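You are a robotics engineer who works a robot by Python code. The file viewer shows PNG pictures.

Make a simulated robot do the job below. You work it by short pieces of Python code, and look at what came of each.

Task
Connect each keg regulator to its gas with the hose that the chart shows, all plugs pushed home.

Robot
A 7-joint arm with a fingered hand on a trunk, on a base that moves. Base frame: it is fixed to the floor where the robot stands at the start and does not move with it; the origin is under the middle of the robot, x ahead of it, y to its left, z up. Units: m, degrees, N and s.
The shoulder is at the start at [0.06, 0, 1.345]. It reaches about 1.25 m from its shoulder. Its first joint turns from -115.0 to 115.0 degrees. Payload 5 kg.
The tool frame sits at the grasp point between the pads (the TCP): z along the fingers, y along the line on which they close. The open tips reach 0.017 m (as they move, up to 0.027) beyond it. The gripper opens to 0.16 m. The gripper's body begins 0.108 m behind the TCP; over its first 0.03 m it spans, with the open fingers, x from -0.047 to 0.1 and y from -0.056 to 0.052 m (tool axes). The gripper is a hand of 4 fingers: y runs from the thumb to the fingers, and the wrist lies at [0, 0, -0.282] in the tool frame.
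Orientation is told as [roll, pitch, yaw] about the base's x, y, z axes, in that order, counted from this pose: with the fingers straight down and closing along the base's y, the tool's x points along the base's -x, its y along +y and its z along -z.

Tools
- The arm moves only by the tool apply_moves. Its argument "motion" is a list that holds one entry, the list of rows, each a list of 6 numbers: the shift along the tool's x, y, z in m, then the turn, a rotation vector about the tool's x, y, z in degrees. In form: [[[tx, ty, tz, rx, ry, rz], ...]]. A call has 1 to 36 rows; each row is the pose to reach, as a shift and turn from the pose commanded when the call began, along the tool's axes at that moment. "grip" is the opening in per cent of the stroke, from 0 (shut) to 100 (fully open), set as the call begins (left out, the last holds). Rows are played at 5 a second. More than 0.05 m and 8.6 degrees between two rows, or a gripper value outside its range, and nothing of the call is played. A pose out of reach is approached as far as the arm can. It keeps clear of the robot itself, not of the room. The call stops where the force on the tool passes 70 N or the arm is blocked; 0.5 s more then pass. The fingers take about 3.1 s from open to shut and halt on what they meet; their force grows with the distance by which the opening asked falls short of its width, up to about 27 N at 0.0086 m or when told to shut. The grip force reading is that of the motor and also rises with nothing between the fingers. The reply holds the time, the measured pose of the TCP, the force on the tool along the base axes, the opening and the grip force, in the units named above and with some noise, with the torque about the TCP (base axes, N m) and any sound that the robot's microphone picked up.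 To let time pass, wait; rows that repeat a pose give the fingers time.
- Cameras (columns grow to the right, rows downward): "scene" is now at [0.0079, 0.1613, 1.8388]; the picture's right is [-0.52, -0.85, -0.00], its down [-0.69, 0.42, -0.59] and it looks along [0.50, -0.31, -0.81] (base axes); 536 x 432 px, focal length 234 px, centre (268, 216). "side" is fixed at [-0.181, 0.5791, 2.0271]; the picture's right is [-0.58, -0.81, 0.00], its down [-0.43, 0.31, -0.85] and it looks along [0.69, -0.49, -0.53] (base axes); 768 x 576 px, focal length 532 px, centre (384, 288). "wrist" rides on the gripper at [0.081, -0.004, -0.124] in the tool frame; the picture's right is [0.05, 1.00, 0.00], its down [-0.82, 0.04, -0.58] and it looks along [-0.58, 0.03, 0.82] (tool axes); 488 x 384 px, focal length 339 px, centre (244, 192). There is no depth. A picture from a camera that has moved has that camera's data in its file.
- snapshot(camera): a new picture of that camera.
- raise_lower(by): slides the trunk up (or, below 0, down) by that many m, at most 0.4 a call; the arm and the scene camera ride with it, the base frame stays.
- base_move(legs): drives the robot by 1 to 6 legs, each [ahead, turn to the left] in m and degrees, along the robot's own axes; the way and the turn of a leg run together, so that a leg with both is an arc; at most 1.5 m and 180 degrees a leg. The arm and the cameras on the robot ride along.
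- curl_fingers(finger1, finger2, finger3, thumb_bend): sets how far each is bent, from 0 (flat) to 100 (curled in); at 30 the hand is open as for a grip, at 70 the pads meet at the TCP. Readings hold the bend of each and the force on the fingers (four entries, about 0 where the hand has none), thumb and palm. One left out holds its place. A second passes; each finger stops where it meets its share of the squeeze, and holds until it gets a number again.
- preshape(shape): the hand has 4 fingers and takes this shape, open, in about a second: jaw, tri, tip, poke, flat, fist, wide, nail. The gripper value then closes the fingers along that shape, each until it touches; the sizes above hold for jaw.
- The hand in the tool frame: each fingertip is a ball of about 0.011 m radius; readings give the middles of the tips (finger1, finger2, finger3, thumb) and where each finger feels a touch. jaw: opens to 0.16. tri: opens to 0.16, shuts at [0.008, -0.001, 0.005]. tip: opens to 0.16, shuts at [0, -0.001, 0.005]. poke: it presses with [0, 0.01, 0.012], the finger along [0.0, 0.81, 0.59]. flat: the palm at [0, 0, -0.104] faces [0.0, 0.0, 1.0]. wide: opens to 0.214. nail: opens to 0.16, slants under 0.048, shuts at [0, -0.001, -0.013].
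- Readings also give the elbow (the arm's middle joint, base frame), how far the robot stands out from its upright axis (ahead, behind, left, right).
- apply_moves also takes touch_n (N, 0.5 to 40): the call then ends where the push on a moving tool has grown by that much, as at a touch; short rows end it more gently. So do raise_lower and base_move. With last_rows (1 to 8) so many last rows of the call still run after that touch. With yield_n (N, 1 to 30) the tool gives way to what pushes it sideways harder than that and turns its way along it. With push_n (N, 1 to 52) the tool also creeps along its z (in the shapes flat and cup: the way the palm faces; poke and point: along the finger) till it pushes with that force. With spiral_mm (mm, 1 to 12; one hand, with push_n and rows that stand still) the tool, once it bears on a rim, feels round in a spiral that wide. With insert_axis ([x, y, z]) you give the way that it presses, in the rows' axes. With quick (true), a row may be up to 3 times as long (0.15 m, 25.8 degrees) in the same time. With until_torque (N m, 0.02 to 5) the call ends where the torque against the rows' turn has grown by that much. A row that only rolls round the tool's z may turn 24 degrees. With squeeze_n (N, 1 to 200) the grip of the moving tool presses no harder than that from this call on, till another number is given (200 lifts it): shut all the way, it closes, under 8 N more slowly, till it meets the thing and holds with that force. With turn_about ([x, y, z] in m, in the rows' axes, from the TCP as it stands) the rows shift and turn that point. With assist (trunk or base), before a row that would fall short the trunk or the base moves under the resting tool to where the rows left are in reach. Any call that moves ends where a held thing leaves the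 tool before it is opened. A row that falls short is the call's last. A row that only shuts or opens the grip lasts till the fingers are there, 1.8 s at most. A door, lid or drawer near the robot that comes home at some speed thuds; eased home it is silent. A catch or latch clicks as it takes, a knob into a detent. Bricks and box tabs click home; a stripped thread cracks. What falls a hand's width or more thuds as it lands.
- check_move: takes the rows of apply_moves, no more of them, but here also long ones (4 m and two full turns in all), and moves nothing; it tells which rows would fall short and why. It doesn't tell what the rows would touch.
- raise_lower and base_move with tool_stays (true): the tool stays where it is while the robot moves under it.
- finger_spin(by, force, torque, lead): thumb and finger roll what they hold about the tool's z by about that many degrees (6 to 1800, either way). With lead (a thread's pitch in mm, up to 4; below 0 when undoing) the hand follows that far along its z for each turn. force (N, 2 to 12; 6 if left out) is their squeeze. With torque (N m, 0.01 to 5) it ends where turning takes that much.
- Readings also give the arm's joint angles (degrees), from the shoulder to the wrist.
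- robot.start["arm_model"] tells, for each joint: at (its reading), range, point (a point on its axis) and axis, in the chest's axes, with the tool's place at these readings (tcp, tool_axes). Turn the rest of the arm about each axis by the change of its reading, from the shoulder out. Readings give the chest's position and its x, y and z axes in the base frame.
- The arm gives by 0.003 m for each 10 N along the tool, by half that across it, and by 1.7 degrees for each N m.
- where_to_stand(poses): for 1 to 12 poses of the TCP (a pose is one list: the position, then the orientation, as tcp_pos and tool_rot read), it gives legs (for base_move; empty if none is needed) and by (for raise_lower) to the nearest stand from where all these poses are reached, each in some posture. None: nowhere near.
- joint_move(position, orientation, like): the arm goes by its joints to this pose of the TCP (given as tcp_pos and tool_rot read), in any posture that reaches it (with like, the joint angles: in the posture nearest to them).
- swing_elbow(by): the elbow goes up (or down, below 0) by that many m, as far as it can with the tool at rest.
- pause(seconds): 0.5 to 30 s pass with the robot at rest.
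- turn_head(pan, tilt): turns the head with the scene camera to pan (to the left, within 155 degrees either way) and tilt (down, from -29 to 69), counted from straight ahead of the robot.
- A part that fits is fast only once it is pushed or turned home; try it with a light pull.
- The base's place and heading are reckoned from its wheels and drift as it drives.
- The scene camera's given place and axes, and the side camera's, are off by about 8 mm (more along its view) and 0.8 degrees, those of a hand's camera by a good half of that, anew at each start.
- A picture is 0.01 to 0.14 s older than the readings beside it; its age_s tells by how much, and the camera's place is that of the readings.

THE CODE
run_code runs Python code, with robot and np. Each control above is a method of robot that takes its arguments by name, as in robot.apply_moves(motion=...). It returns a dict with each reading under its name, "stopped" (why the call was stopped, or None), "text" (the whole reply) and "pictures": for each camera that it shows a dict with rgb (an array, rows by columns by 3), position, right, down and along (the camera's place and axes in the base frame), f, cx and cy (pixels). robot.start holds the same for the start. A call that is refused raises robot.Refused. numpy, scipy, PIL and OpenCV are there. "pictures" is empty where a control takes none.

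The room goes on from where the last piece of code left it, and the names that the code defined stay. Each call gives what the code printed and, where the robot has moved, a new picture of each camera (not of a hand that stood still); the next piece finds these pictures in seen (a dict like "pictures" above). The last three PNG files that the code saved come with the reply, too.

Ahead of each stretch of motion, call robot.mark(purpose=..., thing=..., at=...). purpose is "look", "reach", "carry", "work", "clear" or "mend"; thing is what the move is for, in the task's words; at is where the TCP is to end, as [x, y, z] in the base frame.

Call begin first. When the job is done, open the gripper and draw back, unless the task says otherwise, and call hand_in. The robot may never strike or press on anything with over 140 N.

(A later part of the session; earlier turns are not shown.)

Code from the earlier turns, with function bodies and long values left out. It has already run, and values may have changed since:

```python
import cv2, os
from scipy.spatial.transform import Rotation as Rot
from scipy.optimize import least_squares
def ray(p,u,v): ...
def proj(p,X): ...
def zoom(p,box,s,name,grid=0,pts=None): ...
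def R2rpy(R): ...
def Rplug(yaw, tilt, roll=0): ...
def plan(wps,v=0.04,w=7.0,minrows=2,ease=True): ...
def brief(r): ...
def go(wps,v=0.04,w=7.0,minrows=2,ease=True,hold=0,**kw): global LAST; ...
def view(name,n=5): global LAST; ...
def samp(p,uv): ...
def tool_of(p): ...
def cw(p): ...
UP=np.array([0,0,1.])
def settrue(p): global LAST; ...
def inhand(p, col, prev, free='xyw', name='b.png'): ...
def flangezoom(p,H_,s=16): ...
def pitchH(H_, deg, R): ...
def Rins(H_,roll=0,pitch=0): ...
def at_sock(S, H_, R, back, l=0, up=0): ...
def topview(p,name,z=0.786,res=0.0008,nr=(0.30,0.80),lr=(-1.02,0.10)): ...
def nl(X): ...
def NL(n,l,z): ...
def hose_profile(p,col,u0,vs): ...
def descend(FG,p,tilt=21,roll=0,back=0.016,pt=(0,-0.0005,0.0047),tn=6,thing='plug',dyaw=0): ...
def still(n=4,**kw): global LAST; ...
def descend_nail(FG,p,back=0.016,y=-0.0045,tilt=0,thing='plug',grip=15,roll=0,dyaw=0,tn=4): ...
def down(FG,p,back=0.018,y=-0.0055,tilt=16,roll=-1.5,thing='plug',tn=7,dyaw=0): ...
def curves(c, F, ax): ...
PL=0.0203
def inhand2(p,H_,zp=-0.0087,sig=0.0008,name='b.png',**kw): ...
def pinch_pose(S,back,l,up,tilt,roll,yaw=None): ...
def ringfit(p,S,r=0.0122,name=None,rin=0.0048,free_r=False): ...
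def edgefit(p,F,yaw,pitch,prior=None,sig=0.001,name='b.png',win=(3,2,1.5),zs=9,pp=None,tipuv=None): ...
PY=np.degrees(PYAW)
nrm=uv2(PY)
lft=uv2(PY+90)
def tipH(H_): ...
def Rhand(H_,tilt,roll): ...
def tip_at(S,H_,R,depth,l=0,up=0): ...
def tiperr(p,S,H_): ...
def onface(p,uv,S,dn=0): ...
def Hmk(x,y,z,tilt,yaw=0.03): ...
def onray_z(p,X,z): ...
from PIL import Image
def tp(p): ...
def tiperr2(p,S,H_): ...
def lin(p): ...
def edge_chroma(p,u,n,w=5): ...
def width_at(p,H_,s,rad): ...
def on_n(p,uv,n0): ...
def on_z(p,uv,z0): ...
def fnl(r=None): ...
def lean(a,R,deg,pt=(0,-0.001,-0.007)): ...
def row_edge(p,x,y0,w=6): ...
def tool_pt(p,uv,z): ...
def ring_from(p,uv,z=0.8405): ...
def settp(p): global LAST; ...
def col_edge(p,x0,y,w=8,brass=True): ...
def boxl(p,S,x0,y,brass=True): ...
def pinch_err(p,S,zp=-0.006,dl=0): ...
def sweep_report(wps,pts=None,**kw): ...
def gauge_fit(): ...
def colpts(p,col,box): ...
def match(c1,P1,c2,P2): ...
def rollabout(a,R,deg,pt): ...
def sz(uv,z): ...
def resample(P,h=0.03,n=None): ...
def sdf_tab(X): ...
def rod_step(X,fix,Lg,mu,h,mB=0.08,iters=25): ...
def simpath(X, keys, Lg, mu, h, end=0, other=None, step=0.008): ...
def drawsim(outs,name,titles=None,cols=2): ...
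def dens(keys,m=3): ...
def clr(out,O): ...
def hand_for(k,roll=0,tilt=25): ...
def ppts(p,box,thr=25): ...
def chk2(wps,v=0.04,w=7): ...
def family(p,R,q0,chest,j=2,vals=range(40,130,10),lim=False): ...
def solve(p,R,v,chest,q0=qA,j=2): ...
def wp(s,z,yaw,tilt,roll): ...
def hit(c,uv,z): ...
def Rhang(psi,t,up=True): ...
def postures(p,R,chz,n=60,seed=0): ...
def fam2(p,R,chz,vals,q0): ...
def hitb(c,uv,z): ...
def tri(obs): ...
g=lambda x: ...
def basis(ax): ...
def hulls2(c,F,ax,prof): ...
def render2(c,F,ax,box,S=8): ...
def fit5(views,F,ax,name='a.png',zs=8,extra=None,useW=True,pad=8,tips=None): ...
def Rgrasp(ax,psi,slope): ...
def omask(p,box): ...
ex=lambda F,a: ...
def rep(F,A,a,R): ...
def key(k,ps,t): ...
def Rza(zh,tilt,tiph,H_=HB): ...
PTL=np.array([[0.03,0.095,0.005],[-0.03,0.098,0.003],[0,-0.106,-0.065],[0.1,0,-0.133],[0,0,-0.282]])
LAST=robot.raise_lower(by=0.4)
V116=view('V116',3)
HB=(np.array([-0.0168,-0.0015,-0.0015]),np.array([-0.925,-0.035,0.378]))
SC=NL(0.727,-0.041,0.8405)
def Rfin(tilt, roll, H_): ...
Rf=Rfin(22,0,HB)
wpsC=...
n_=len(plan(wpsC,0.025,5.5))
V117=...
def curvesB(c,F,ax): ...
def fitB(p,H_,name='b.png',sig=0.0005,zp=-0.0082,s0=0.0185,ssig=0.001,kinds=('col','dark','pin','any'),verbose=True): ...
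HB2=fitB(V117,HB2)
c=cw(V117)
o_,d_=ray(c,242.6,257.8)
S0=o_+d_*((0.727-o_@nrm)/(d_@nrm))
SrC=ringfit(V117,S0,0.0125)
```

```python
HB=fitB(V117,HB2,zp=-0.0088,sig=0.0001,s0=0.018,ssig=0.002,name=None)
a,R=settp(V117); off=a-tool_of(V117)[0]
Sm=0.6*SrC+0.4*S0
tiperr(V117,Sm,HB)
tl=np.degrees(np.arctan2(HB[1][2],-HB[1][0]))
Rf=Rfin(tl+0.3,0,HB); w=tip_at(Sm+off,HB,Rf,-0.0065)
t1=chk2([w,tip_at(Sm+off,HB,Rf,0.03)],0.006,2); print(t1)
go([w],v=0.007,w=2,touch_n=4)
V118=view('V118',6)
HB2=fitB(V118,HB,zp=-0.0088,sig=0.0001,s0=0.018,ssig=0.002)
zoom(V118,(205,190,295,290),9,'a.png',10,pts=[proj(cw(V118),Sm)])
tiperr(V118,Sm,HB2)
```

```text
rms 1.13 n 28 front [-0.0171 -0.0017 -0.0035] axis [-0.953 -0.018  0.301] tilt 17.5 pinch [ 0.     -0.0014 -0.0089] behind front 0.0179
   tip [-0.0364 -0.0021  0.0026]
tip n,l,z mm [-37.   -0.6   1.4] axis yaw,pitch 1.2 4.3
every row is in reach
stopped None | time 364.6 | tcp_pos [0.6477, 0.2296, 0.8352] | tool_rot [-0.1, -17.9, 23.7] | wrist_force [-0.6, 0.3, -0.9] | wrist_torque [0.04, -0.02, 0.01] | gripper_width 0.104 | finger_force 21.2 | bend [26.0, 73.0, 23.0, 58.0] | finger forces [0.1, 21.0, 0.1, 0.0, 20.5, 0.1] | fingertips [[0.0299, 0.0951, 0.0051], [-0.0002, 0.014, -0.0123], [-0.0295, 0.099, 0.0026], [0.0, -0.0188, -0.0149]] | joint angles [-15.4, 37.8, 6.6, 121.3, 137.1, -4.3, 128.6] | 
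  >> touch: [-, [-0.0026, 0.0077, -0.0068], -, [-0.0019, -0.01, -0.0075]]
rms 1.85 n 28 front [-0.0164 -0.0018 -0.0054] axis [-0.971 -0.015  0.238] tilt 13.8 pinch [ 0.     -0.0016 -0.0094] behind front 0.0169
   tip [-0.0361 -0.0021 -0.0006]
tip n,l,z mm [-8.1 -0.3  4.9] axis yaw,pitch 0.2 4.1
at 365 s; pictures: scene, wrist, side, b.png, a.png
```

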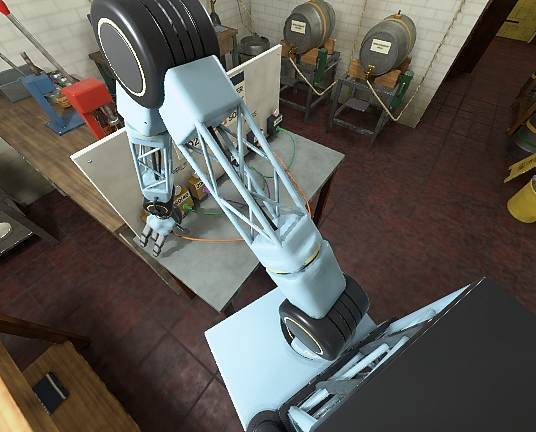

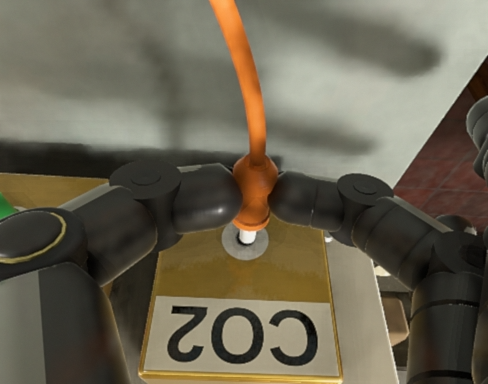

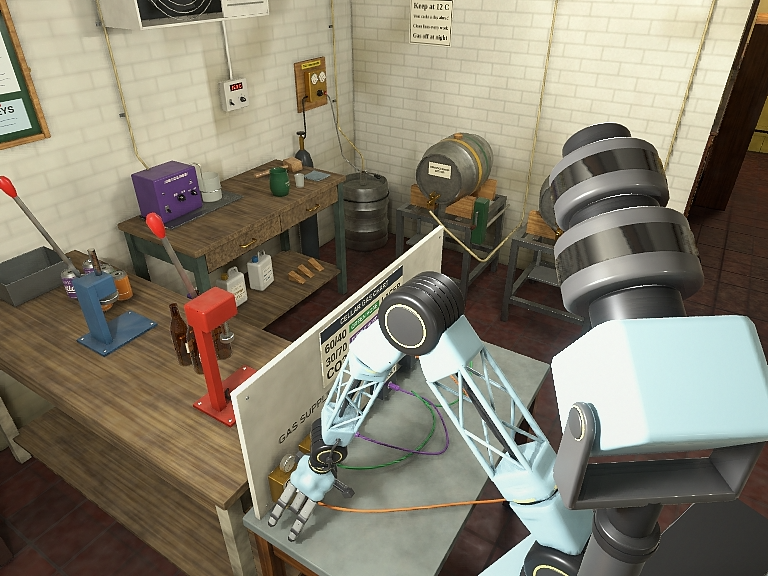

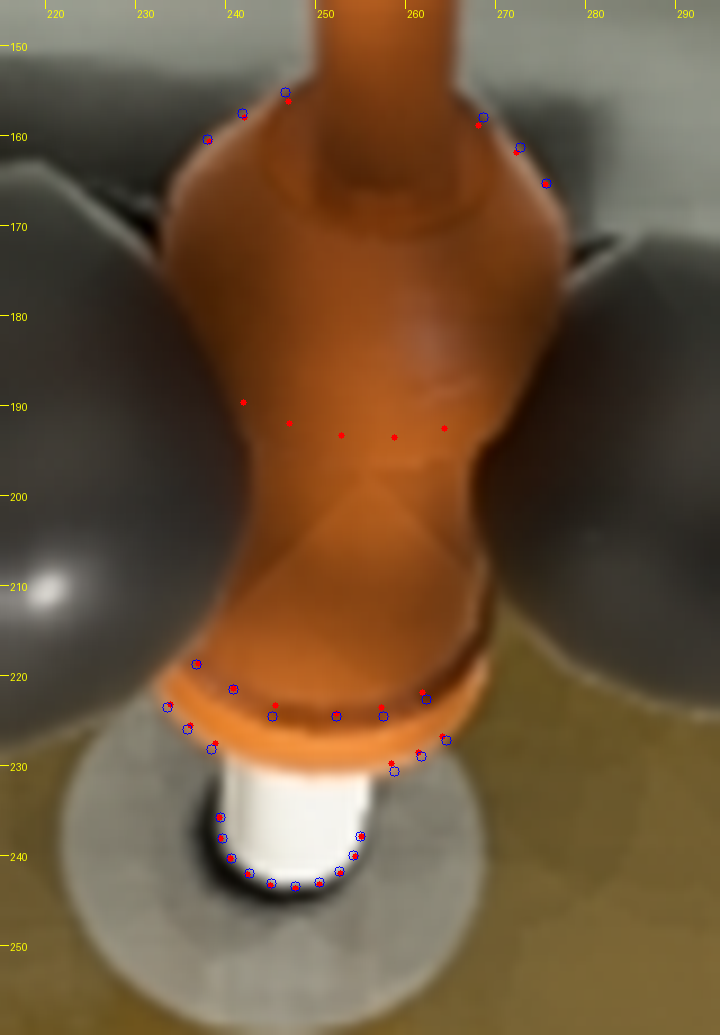

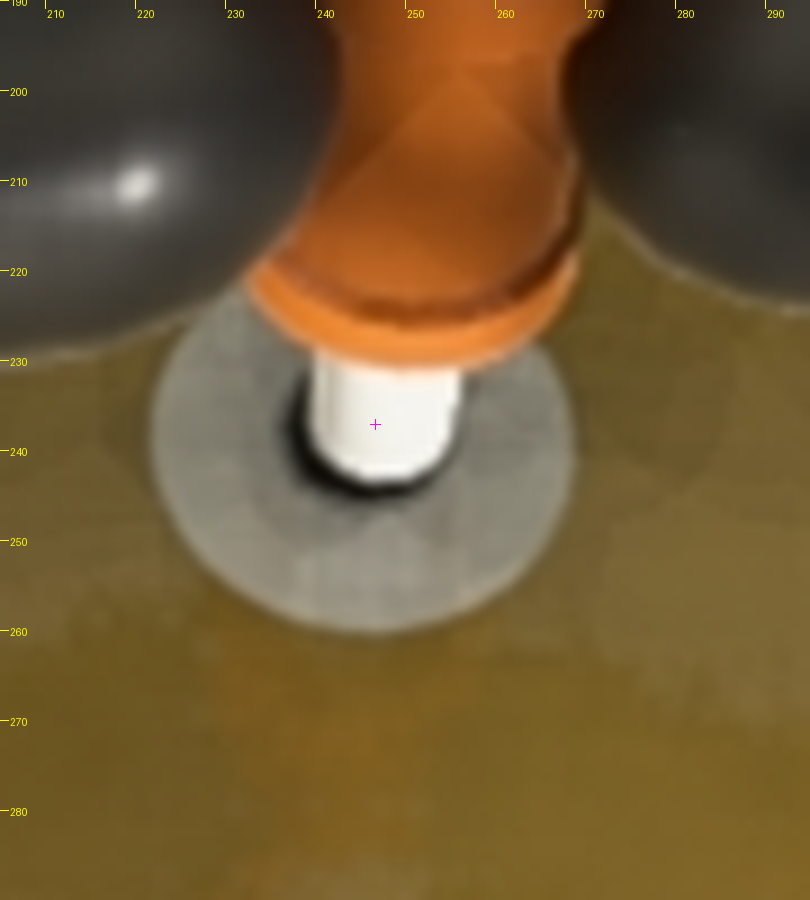

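```python
def ringfit2(p,S,r=0.0125,trange=(-20,200)):
    c=cw(p); x=np.array(S)*1000; th=np.radians(np.arange(trange[0],trange[1]+1,6))
    pt=lambda x,t:x/1000+r*(np.cos(t)*lft+np.sin(t)*UP)
    for w in (4,2,1.5):
        obs=[]
        for t in th:
            u=proj(c,pt(x,t)); tt=proj(c,pt(x,t+0.01))-u; tt/=np.linalg.norm(tt); n=np.array([-tt[1],tt[0]])
            if n@(u-proj(c,x/1000))<0: n=-n
            rr=np.arange(-w-1,w+1.01,0.1); g_=samp(p,u+rr[:,None]*n)@np.array([0,.2,.8]); s=g_[:-16]-g_[16:]; r2=rr[8:-8]; i=np.argmax(s); top=(s>s[i]*.85)&(np.abs(r2-r2[i])<1)
            if s[i]>25: obs.append((t,u+r2[top].mean()*n,n))
        sol=least_squares(lambda x:np.array([(proj(c,pt(x,t))-o)@n/0.3 for t,o,n in obs]),x,loss='soft_l1'); x=sol.x
    print('ring',nl(x/1000).round(4),len(obs),'rms',np.sqrt(np.mean(sol.fun**2)).round(2),'px',proj(c,x/1000).round(1)); return x/1000
Sr8=ringfit2(V118,Sm)
for zp in (-0.0075,-0.0085,-0.0095):
    h=fitB(V118,HB2,zp=zp,sig=0.00002,s0=0.018,ssig=0.003,name=None,kinds=('col','dark','pin')); tiperr(V118,Sr8,h)
print(nl(tp(V118)[0]),nl(tool_of(V118)[0]))
```

```text
ring [ 0.7283 -0.0413  0.8427] 37 rms 0.2 px [245.4 238.3]
rms 1.85 n 24 front [-0.018  -0.0019 -0.0034] axis [-0.975 -0.007  0.222] tilt 12.8 pinch [ 0.     -0.0018 -0.0075] behind front 0.0185
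   tip [-0.0378 -0.002   0.0011]
tip n,l,z mm [-6.1  0.5  3.2] axis yaw,pitch 0.6 5.0
rms 1.9 n 28 front [-0.0172 -0.0018 -0.0044] axis [-0.973 -0.015  0.23 ] tilt 13.3 pinch [ 0.     -0.0015 -0.0085] behind front 0.0177
   tip [-0.037  -0.0021  0.0002]
tip n,l,z mm [-7.1  0.4  3.8] axis yaw,pitch 0.2 4.6
rms 1.45 n 28 front [-0.0163 -0.0018 -0.0055] axis [-0.971 -0.014  0.239] tilt 13.8 pinch [ 0.     -0.0016 -0.0095] behind front 0.0168
   tip [-0.036  -0.0021 -0.0006]
tip n,l,z mm [-8.3  0.4  4.3] axis yaw,pitch 0.2 4.0
[ 0.686  -0.0386  0.8352] [ 0.6859 -0.0394  0.8353]
at 365 s; pictures: none, as the robot has not moved
```

```python
HB=fitB(V118,HB2,zp=-0.008,sig=0.00002,s0=0.018,ssig=0.003,name=None,kinds=('col','dark','pin'),verbose=False)
a,R=settp(V118); SrT=Sr8+(a-tool_of(V118)[0])
d=-lft*0.0004-UP*0.0041
robot.mark(purpose='work',thing='orange hose plug into CO2',at=[float(x) for x in a+nrm*0.03])
go([(a+d+nrm*0.0035,R),(a+d+nrm*0.008,R),(a+d+nrm*0.0135+UP*0.0012,R)],v=0.002,ease=False,touch_n=4)
V119=view('V119',6); fnl()
Sr9=ringfit2(V119,Sr8,trange=(10,170))
zoom(V119,(205,190,295,290),9,'a.png',10,pts=[proj(cw(V119),Sr9)])
HB2=fitB(V119,HB,zp=-0.008,sig=0.00002,s0=0.018,ssig=0.001,kinds=('col','dark')); tiperr(V119,Sr9,HB2); pinch_err(V119,SrT,-0.008)
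```

```text
stopped stopped in row 7: the force on the tool changed by as much as was asked; the commanded pose now lies on the row's line, as far along as the tool got | time 366.8 | tcp_pos [0.6547, 0.2328, 0.8305] | tool_rot [0.0, -17.9, 23.7] | wrist_force [-1.3, -1.6, 0.8] | wrist_torque [0.04, -0.05, -0.01] | gripper_width 0.104 | finger_force 21.0 | bend [26.0, 73.0, 23.0, 58.0] | finger forces [0.0, 20.9, 0.1, 0.0, 22.1, 0.0] | fingertips [[0.0299, 0.0951, 0.0051], [0.0002, 0.0138, -0.0127], [-0.0295, 0.099, 0.0026], [0.0, -0.0188, -0.0149]] | joint angles [-15.1, 38.5, 6.9, 120.3, 137.2, -4.6, 128.4] | 
  >> touch: [-, [-0.0031, 0.0062, -0.0067], -, [-0.0031, -0.0101, -0.0083]]
  >> stopped in row 7: the force on the tool changed by as much as was asked; the commanded pose now lies on the row's line, as far along as the tool got
F n,l,z [-1.8 -1.   0.8]
ring [ 0.7276 -0.0412  0.8409] 27 rms 0.21 px [247.5 236.9]
rms 1.23 n 16 front [-0.0179 -0.0019 -0.0068] axis [-0.997 -0.021  0.069] tilt 4.0 pinch [ 0.     -0.0015 -0.008 ] behind front 0.0179
   tip [-0.0381 -0.0023 -0.0054]
tip n,l,z mm [ 0.  -0.4  6.2] axis yaw,pitch -0.3 13.9
pinch n,l,z mm [-37.4   0.8  -4.5]
at 367 s; pictures: scene, wrist, side, a.png, b.png
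```

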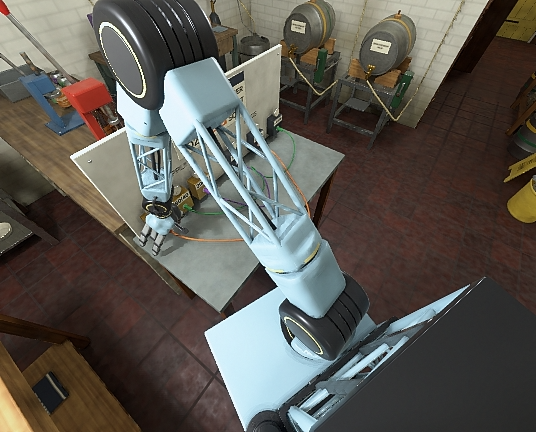

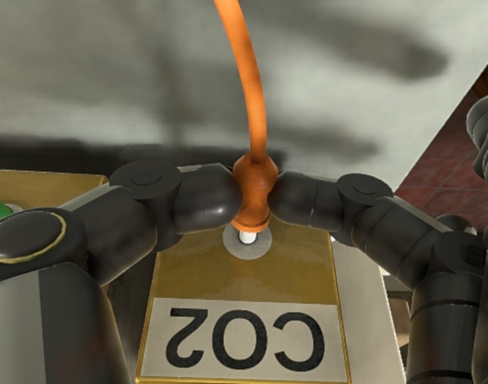

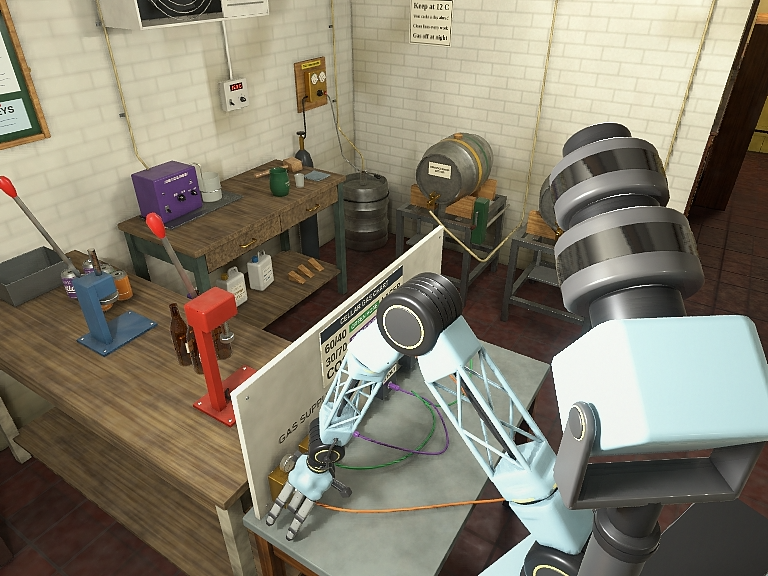

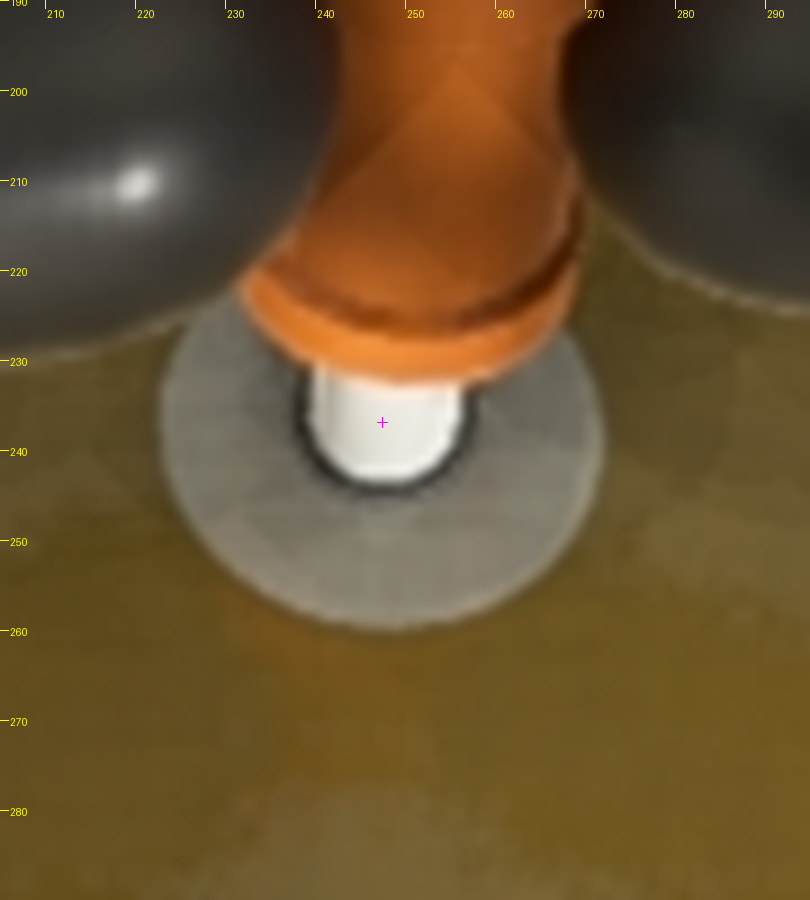

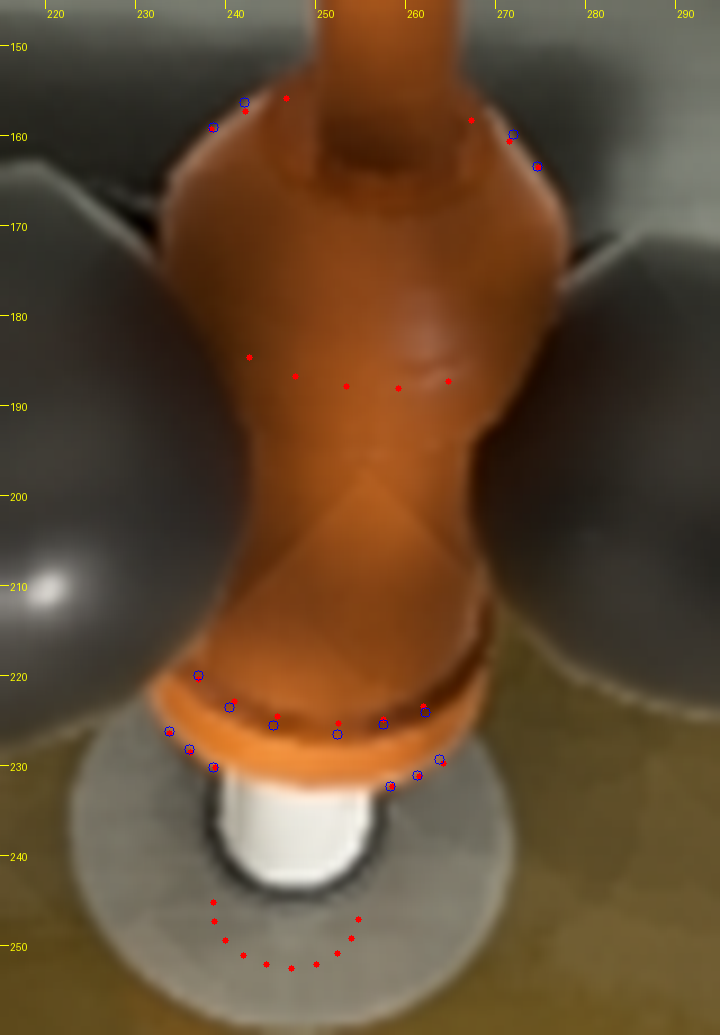

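```python
a,R=settp(V119)
tipT=np.array([-0.038,-0.002,-0.0012])
def leanB(a,R,deg,pt):
    # deg>0: more forward tilt of the hand (plug nose up)
    R2=Rot.from_rotvec(-lft*np.radians(deg)).as_matrix()@R; return a+R@pt-R2@pt,R2
w1=leanB(a+nrm*0.0006+UP*0.0011,R,-2,tipT); w2=leanB(a+nrm*0.002+UP*0.0021,R,-4,tipT); w3=(w2[0]+nrm*0.007,w2[1])
print(R2rpy(w2[1]),nl(w2[0]+w2[1]@np.array([0,-0.0015,-0.008])-SrT)*1000)
go([w1,w2,w3],v=0.0016,w=1.0,ease=False,touch_n=10)
V120=view('V120',6); fnl()
pinch_err(V120,SrT,-0.008)
zoom(V120,(205,145,295,290),7,'a.png',10,pts=[proj(cw(V120),Sr9)])
```

```text
[  0.007  -13.903   23.6506] [-35.6227   0.374    0.2482]
stopped None | time 368.8 | tcp_pos [0.6593, 0.2338, 0.8333] | tool_rot [0.0, -13.9, 23.6] | wrist_force [-6.3, -3.2, -0.5] | wrist_torque [0.01, -0.07, 0.0] | gripper_width 0.1041 | finger_force 21.7 | bend [26.0, 73.0, 23.0, 58.0] | finger forces [0.0, 21.9, 0.0, 0.1, 21.5, 0.0] | fingertips [[0.0299, 0.0951, 0.0051], [0.0005, 0.0137, -0.0119], [-0.0295, 0.099, 0.0026], [0.0, -0.0178, -0.0145]] | joint angles [-8.4, 40.0, 15.4, 116.7, 139.0, -13.6, 124.5] | 
  >> touch: [-, [-0.0029, 0.0067, -0.0066], -, [-0.0023, -0.0095, -0.0084]]
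F n,l,z [-7.  -0.5 -0.5]
pinch n,l,z mm [-31.7   0.1  -1.3]
at 369 s; pictures: scene, wrist, side, a.png
```

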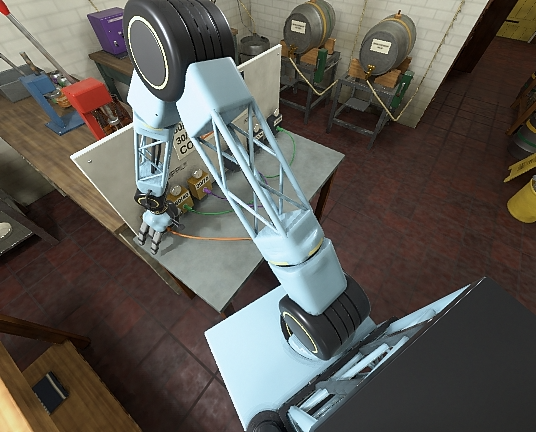

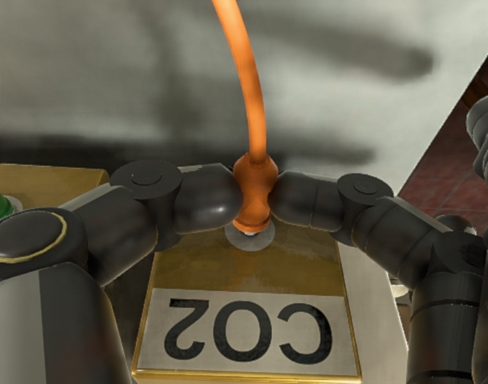

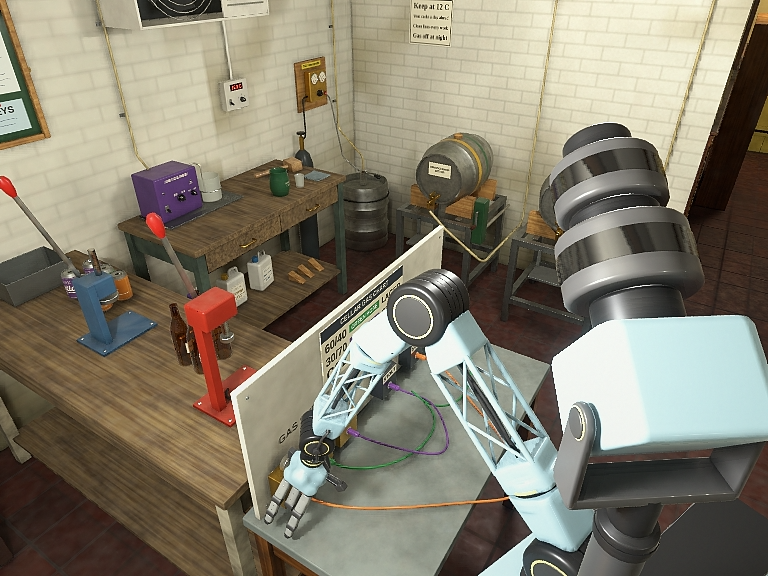

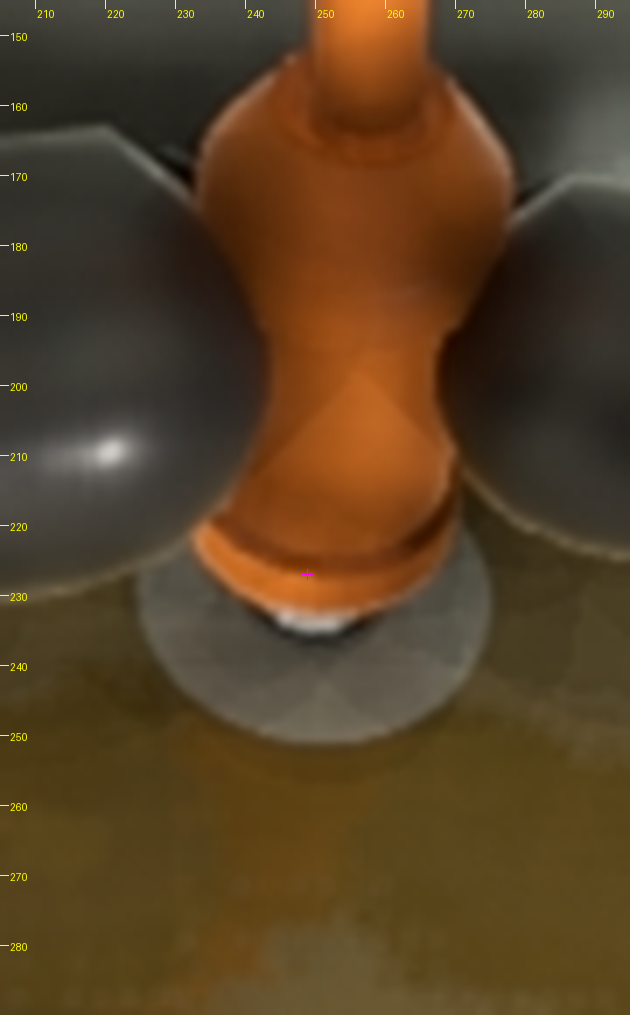

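```python
a,R=settp(V120); pt=np.array([0,-0.0015,-0.008])
w1=leanB(a+nrm*0.002+UP*0.0014,R,0.5,pt); w2=leanB(a+nrm*0.008+UP*0.0018,R,4,pt)
go([w1,w2],v=0.0018,w=1.0,ease=False,touch_n=12)
V121=view('V121',6); fnl()
pinch_err(V121,SrT,-0.008)
zoom(V121,(205,145,295,290),7,'a.png',10)
```

```text
stopped None | time 370.4 | tcp_pos [0.665, 0.2352, 0.8343] | tool_rot [-0.1, -17.3, 23.5] | wrist_force [-13.6, -5.1, -2.6] | wrist_torque [0.02, -0.01, 0.01] | gripper_width 0.1038 | finger_force 24.0 | bend [26.0, 73.0, 23.0, 58.0] | finger forces [0.0, 24.5, 0.0, 0.0, 23.3, 0.0] | fingertips [[0.0299, 0.0951, 0.0051], [0.0005, 0.0137, -0.0119], [-0.0295, 0.099, 0.0026], [0.0, -0.0178, -0.0145]] | joint angles [-12.6, 39.1, 10.1, 118.3, 137.2, -7.7, 127.7] | 
  >> touch: [-, [-0.0034, 0.0069, -0.0074], -, [-0.0028, -0.0091, -0.0079]]
F n,l,z [-14.5   0.5  -2.6]
pinch n,l,z mm [-26.5  -0.4  -0.8]
at 370 s; pictures: scene, wrist, side, a.png
```

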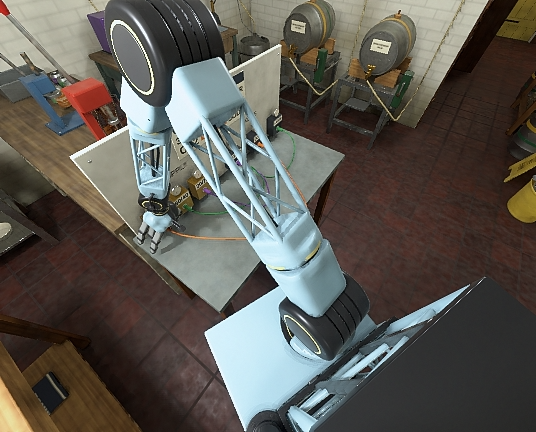

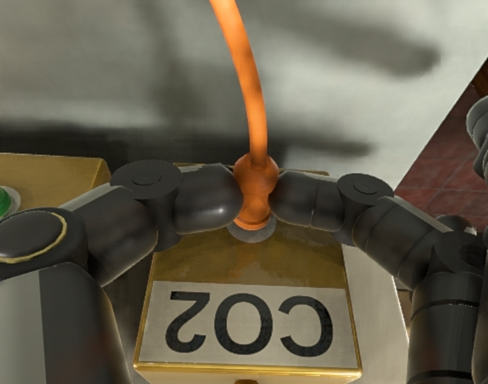

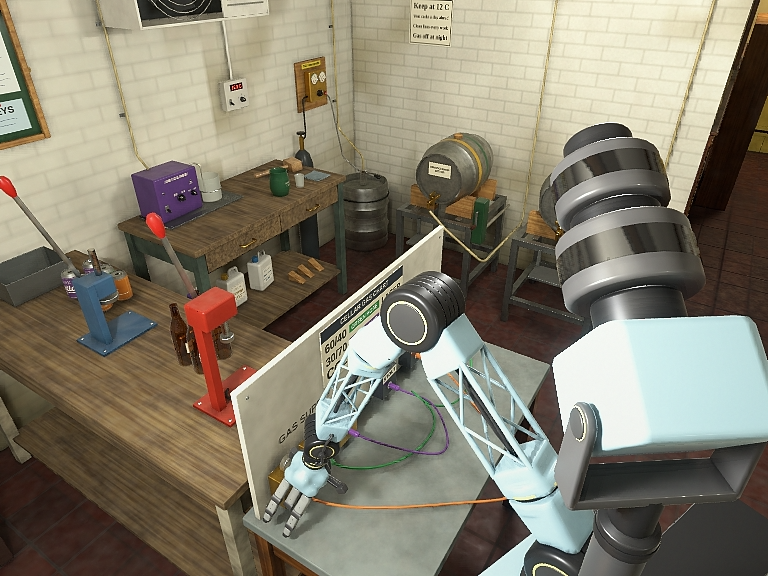

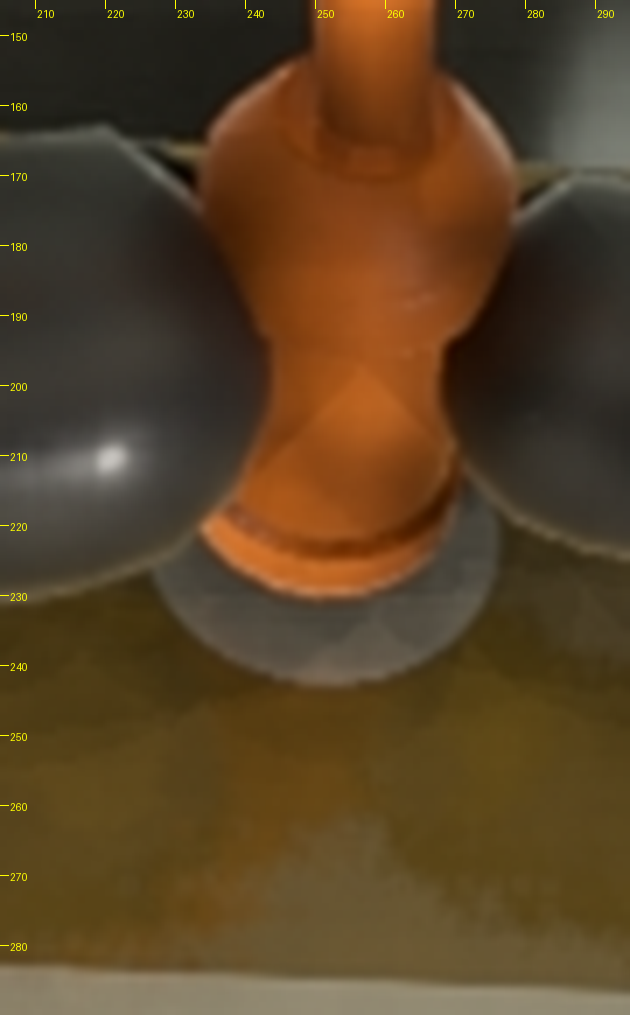

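```python
a,R=settp(V121)
a1,R1=leanB(a,R,-2.0,np.array([-0.037,-0.002,0.0015]))
r=go([(a1+nrm*0.0008+UP*0.0002,R1),(a1+nrm*0.0175+UP*0.0002,R1)],v=0.002,w=1.0,ease=False,touch_n=15)
V122=view('V122',6); fnl()
pinch_err(V122,SrT,-0.008)
zoom(V122,(205,145,295,290),7,'a.png',10)
```

```text
stopped None | time 372.8 | tcp_pos [0.6788, 0.2413, 0.836] | tool_rot [-0.3, -15.4, 23.3] | wrist_force [-24.4, -8.3, -2.3] | wrist_torque [0.04, -0.17, -0.16] | gripper_width 0.1039 | finger_force 25.9 | bend [26.0, 73.0, 23.0, 58.0] | finger forces [0.0, 25.2, 0.0, 0.1, 26.9, 0.1] | fingertips [[0.0299, 0.0951, 0.0051], [-0.0003, 0.0151, -0.0121], [-0.0295, 0.099, 0.0026], [0.0, -0.0174, -0.0141]] | joint angles [-9.2, 40.7, 14.8, 114.8, 138.5, -13.2, 125.4] | 
  >> touch: [-, [-0.0035, 0.007, -0.0063], -, [-0.0055, -0.0093, -0.0065]]
  >> heard: snap
F n,l,z [-25.7   1.8  -2.3]
pinch n,l,z mm [-11.3  -0.4   1.1]
at 373 s; pictures: scene, wrist, side, a.png
```

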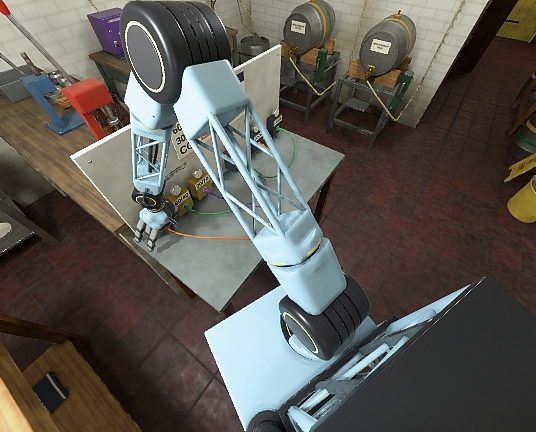

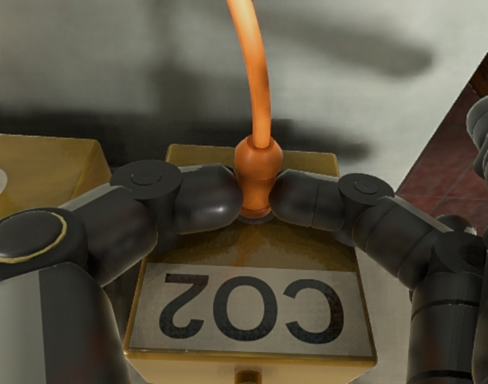

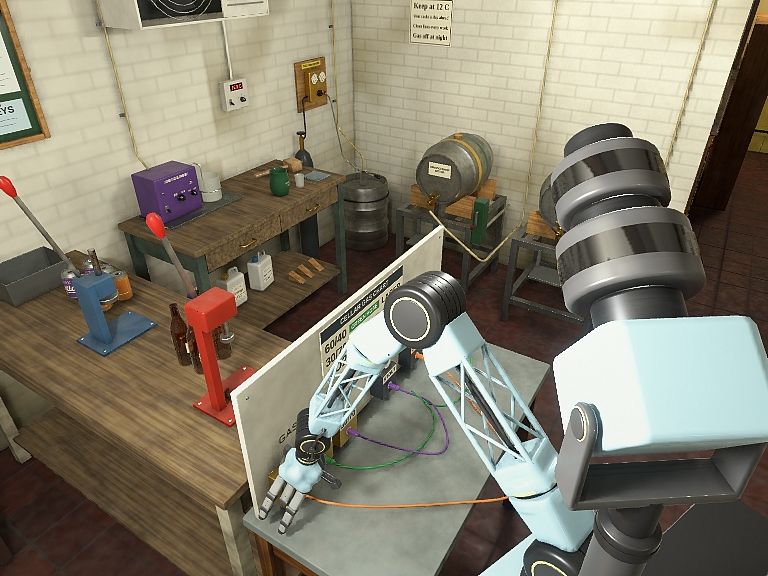

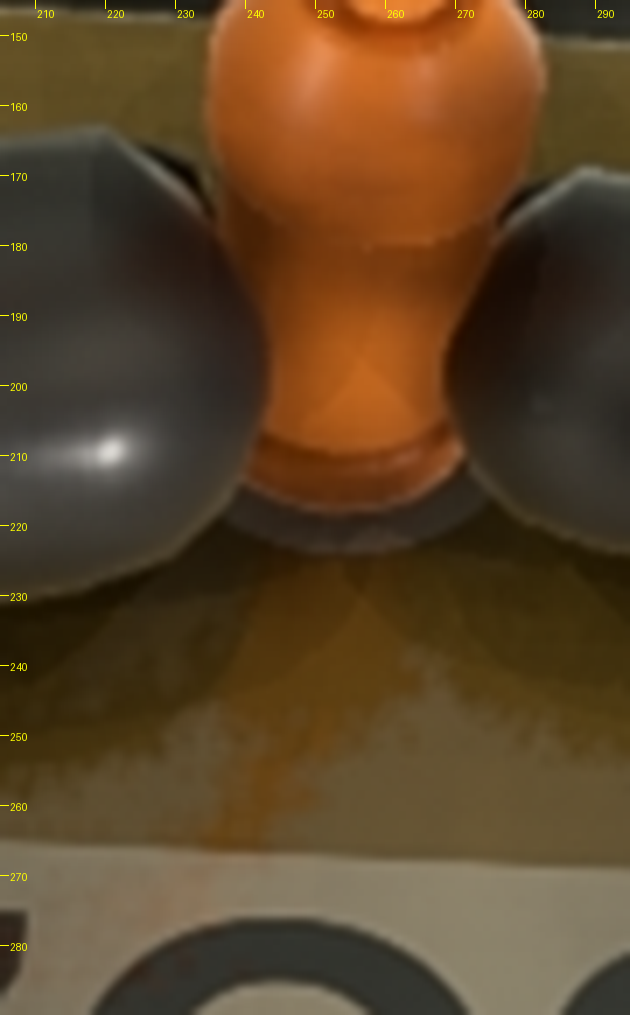

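```python
a,R=settp(V122)
robot.mark(purpose='work',thing='orange hose plug in CO2 (light pull check)',at=[float(x) for x in a-nrm*0.003])
go([(a-nrm*0.0108,R)],v=0.003,ease=False,hold=2)
V123=view('V123',6); fnl()
pinch_err(V123,SrT,-0.008)
zoom(V123,(205,125,295,250),7,'a.png',10)
```

```text
stopped None | time 374.1 | tcp_pos [0.6785, 0.2414, 0.8363] | tool_rot [-0.1, -15.8, 23.3] | wrist_force [-0.3, -1.1, -5.7] | wrist_torque [-0.02, 0.02, -0.07] | gripper_width 0.1039 | finger_force 22.6 | bend [26.0, 73.0, 23.0, 58.0] | finger forces [0.1, 21.3, 0.0, 0.0, 23.4, 0.0] | fingertips [[0.0299, 0.0951, 0.0051], [-0.0004, 0.0143, -0.0123], [-0.0295, 0.099, 0.0026], [-0.0005, -0.0194, -0.0138]] | joint angles [-9.4, 40.4, 14.4, 115.3, 138.3, -12.4, 125.8] | 
  >> mean force: [-1.43, -1.04, -4.57]
  >> touch: [-, [-0.0024, 0.0078, -0.0059], -, [-0.0032, -0.0109, -0.0061]]
F n,l,z [-0.7 -0.9 -5.7]
pinch n,l,z mm [-12.   -0.1   1.6]
at 374 s; pictures: scene, wrist, side, a.png
```

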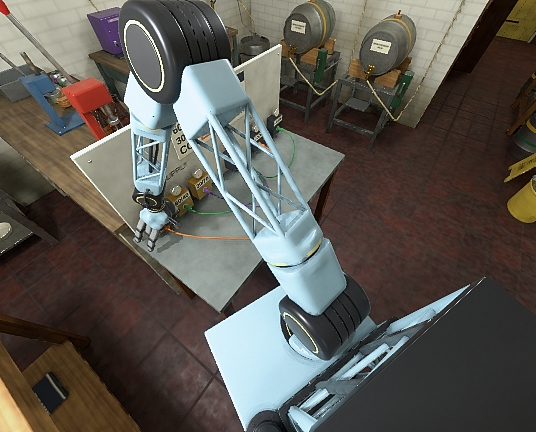

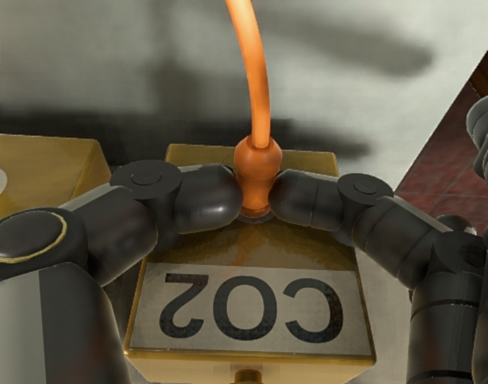

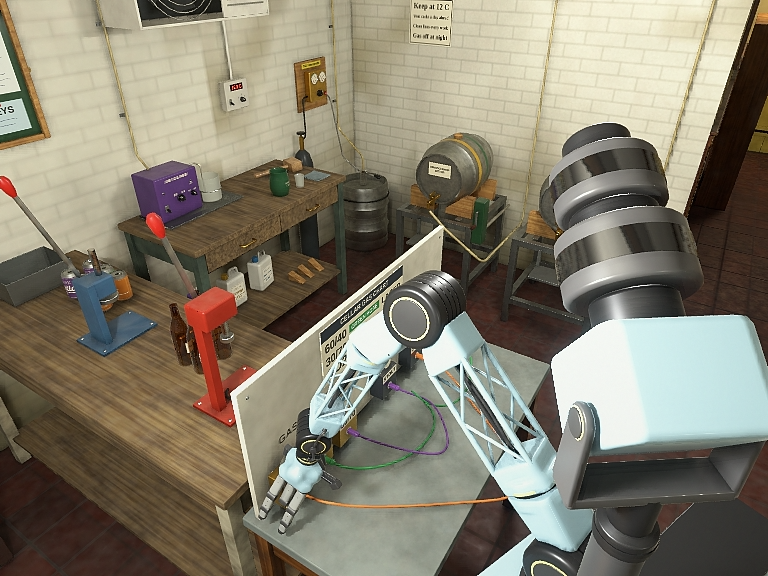

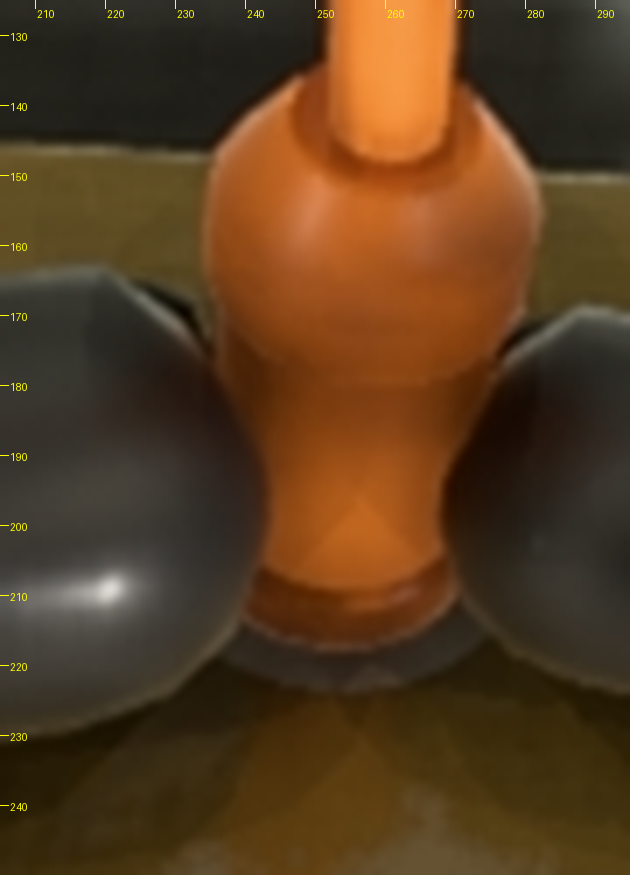

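```python
a,R=settp(V123)
go([(a-nrm*0.0033-UP*0.001,R)],v=0.002,ease=False,hold=2)
V124=view('V124',6); fnl()
pinch_err(V124,SrT,-0.008)
```

```text
stopped None | time 375.0 | tcp_pos [0.6765, 0.2407, 0.8357] | tool_rot [-0.1, -15.8, 23.2] | wrist_force [6.1, 2.3, -4.0] | wrist_torque [-0.05, 0.1, -0.07] | gripper_width 0.104 | finger_force 20.8 | bend [26.0, 73.0, 23.0, 58.0] | finger forces [0.1, 20.5, 0.0, 0.0, 21.6, 0.0] | fingertips [[0.0299, 0.0951, 0.0051], [-0.0004, 0.0143, -0.0123], [-0.0295, 0.099, 0.0026], [-0.0005, -0.0194, -0.0138]] | joint angles [-9.4, 40.2, 14.3, 115.5, 138.3, -12.2, 125.8] | 
  >> mean force: [6.88, 1.95, -3.45]
  >> touch: [-, [-0.0027, 0.0073, -0.0058], -, [-0.0043, -0.0104, -0.0066]]
F n,l,z [ 6.5 -0.2 -4. ]
pinch n,l,z mm [-13.7  -0.    1.2]
at 375 s; pictures: scene, wrist, side
```

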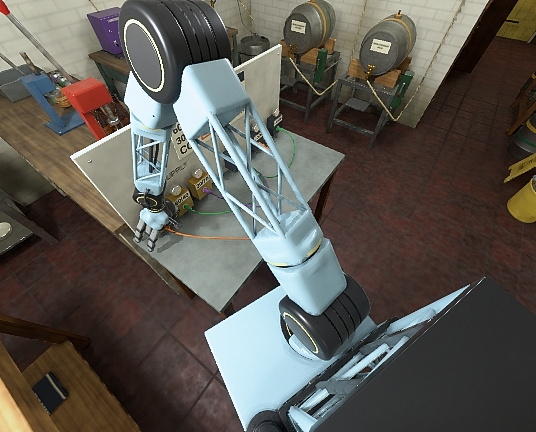

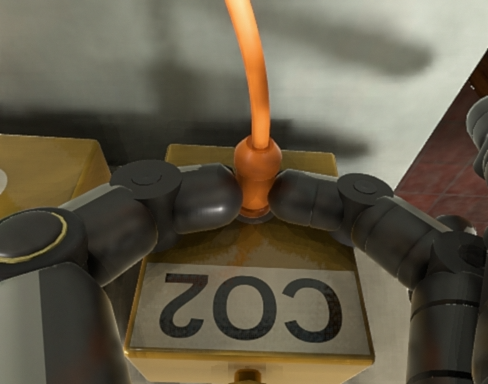

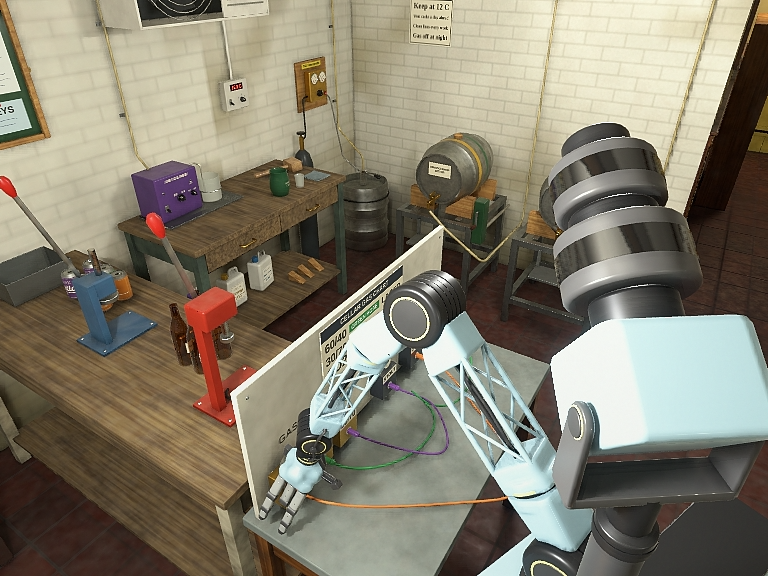

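```python
a,R=settp(V124)
w1=(a-R[:,2]*0.024-nrm*0.008,R)
w2=(NL(0.645,-0.06,0.895),Rplug(PY,14,0))
robot.mark(purpose='clear',thing='orange hose plug in CO2',at=[float(x) for x in w2[0]])
print(chk2([w1,w2],0.012,4))
rows=[[0,0,0,0,0,0]]*2+plan([w1,w2],v=0.012,w=4)
LAST=robot.apply_moves(motion=[rows],grip=16); brief(LAST)
V125=view('V125')
zoom(V125,(0,0,488,384),2.2,'a.png',50)
w3=[(NL(0.56,-0.14,0.97),Rplug(PY-3,14,0)),(NL(0.47,-0.28,1.05),Rplug(PY,12,0))]
print(chk2(w3,0.03,6))
```

```text
every row is in reach
stopped None | time 379.1 | tcp_pos [0.6179, 0.1933, 0.8954] | tool_rot [-0.2, -13.8, 22.9] | wrist_force [0.3, 0.1, -0.4] | wrist_torque [-0.02, 0.0, -0.01] | gripper_width 0.0256 | finger_force 0.1 | bend [2.0, 69.0, 2.0, 54.0] | finger forces [0.0, 0.1, 0.0, 0.0, 0.1, 0.1] | fingertips [[0.0298, 0.1239, -0.0155], [0.0006, 0.0225, -0.0118], [-0.0298, 0.1216, -0.0135], [-0.0001, -0.0262, -0.0145]] | joint angles [-0.3, 30.7, 21.6, 124.8, 141.5, -15.7, 121.2] | 
every row is in reach
at 379 s; pictures: scene, wrist, side, a.png
```

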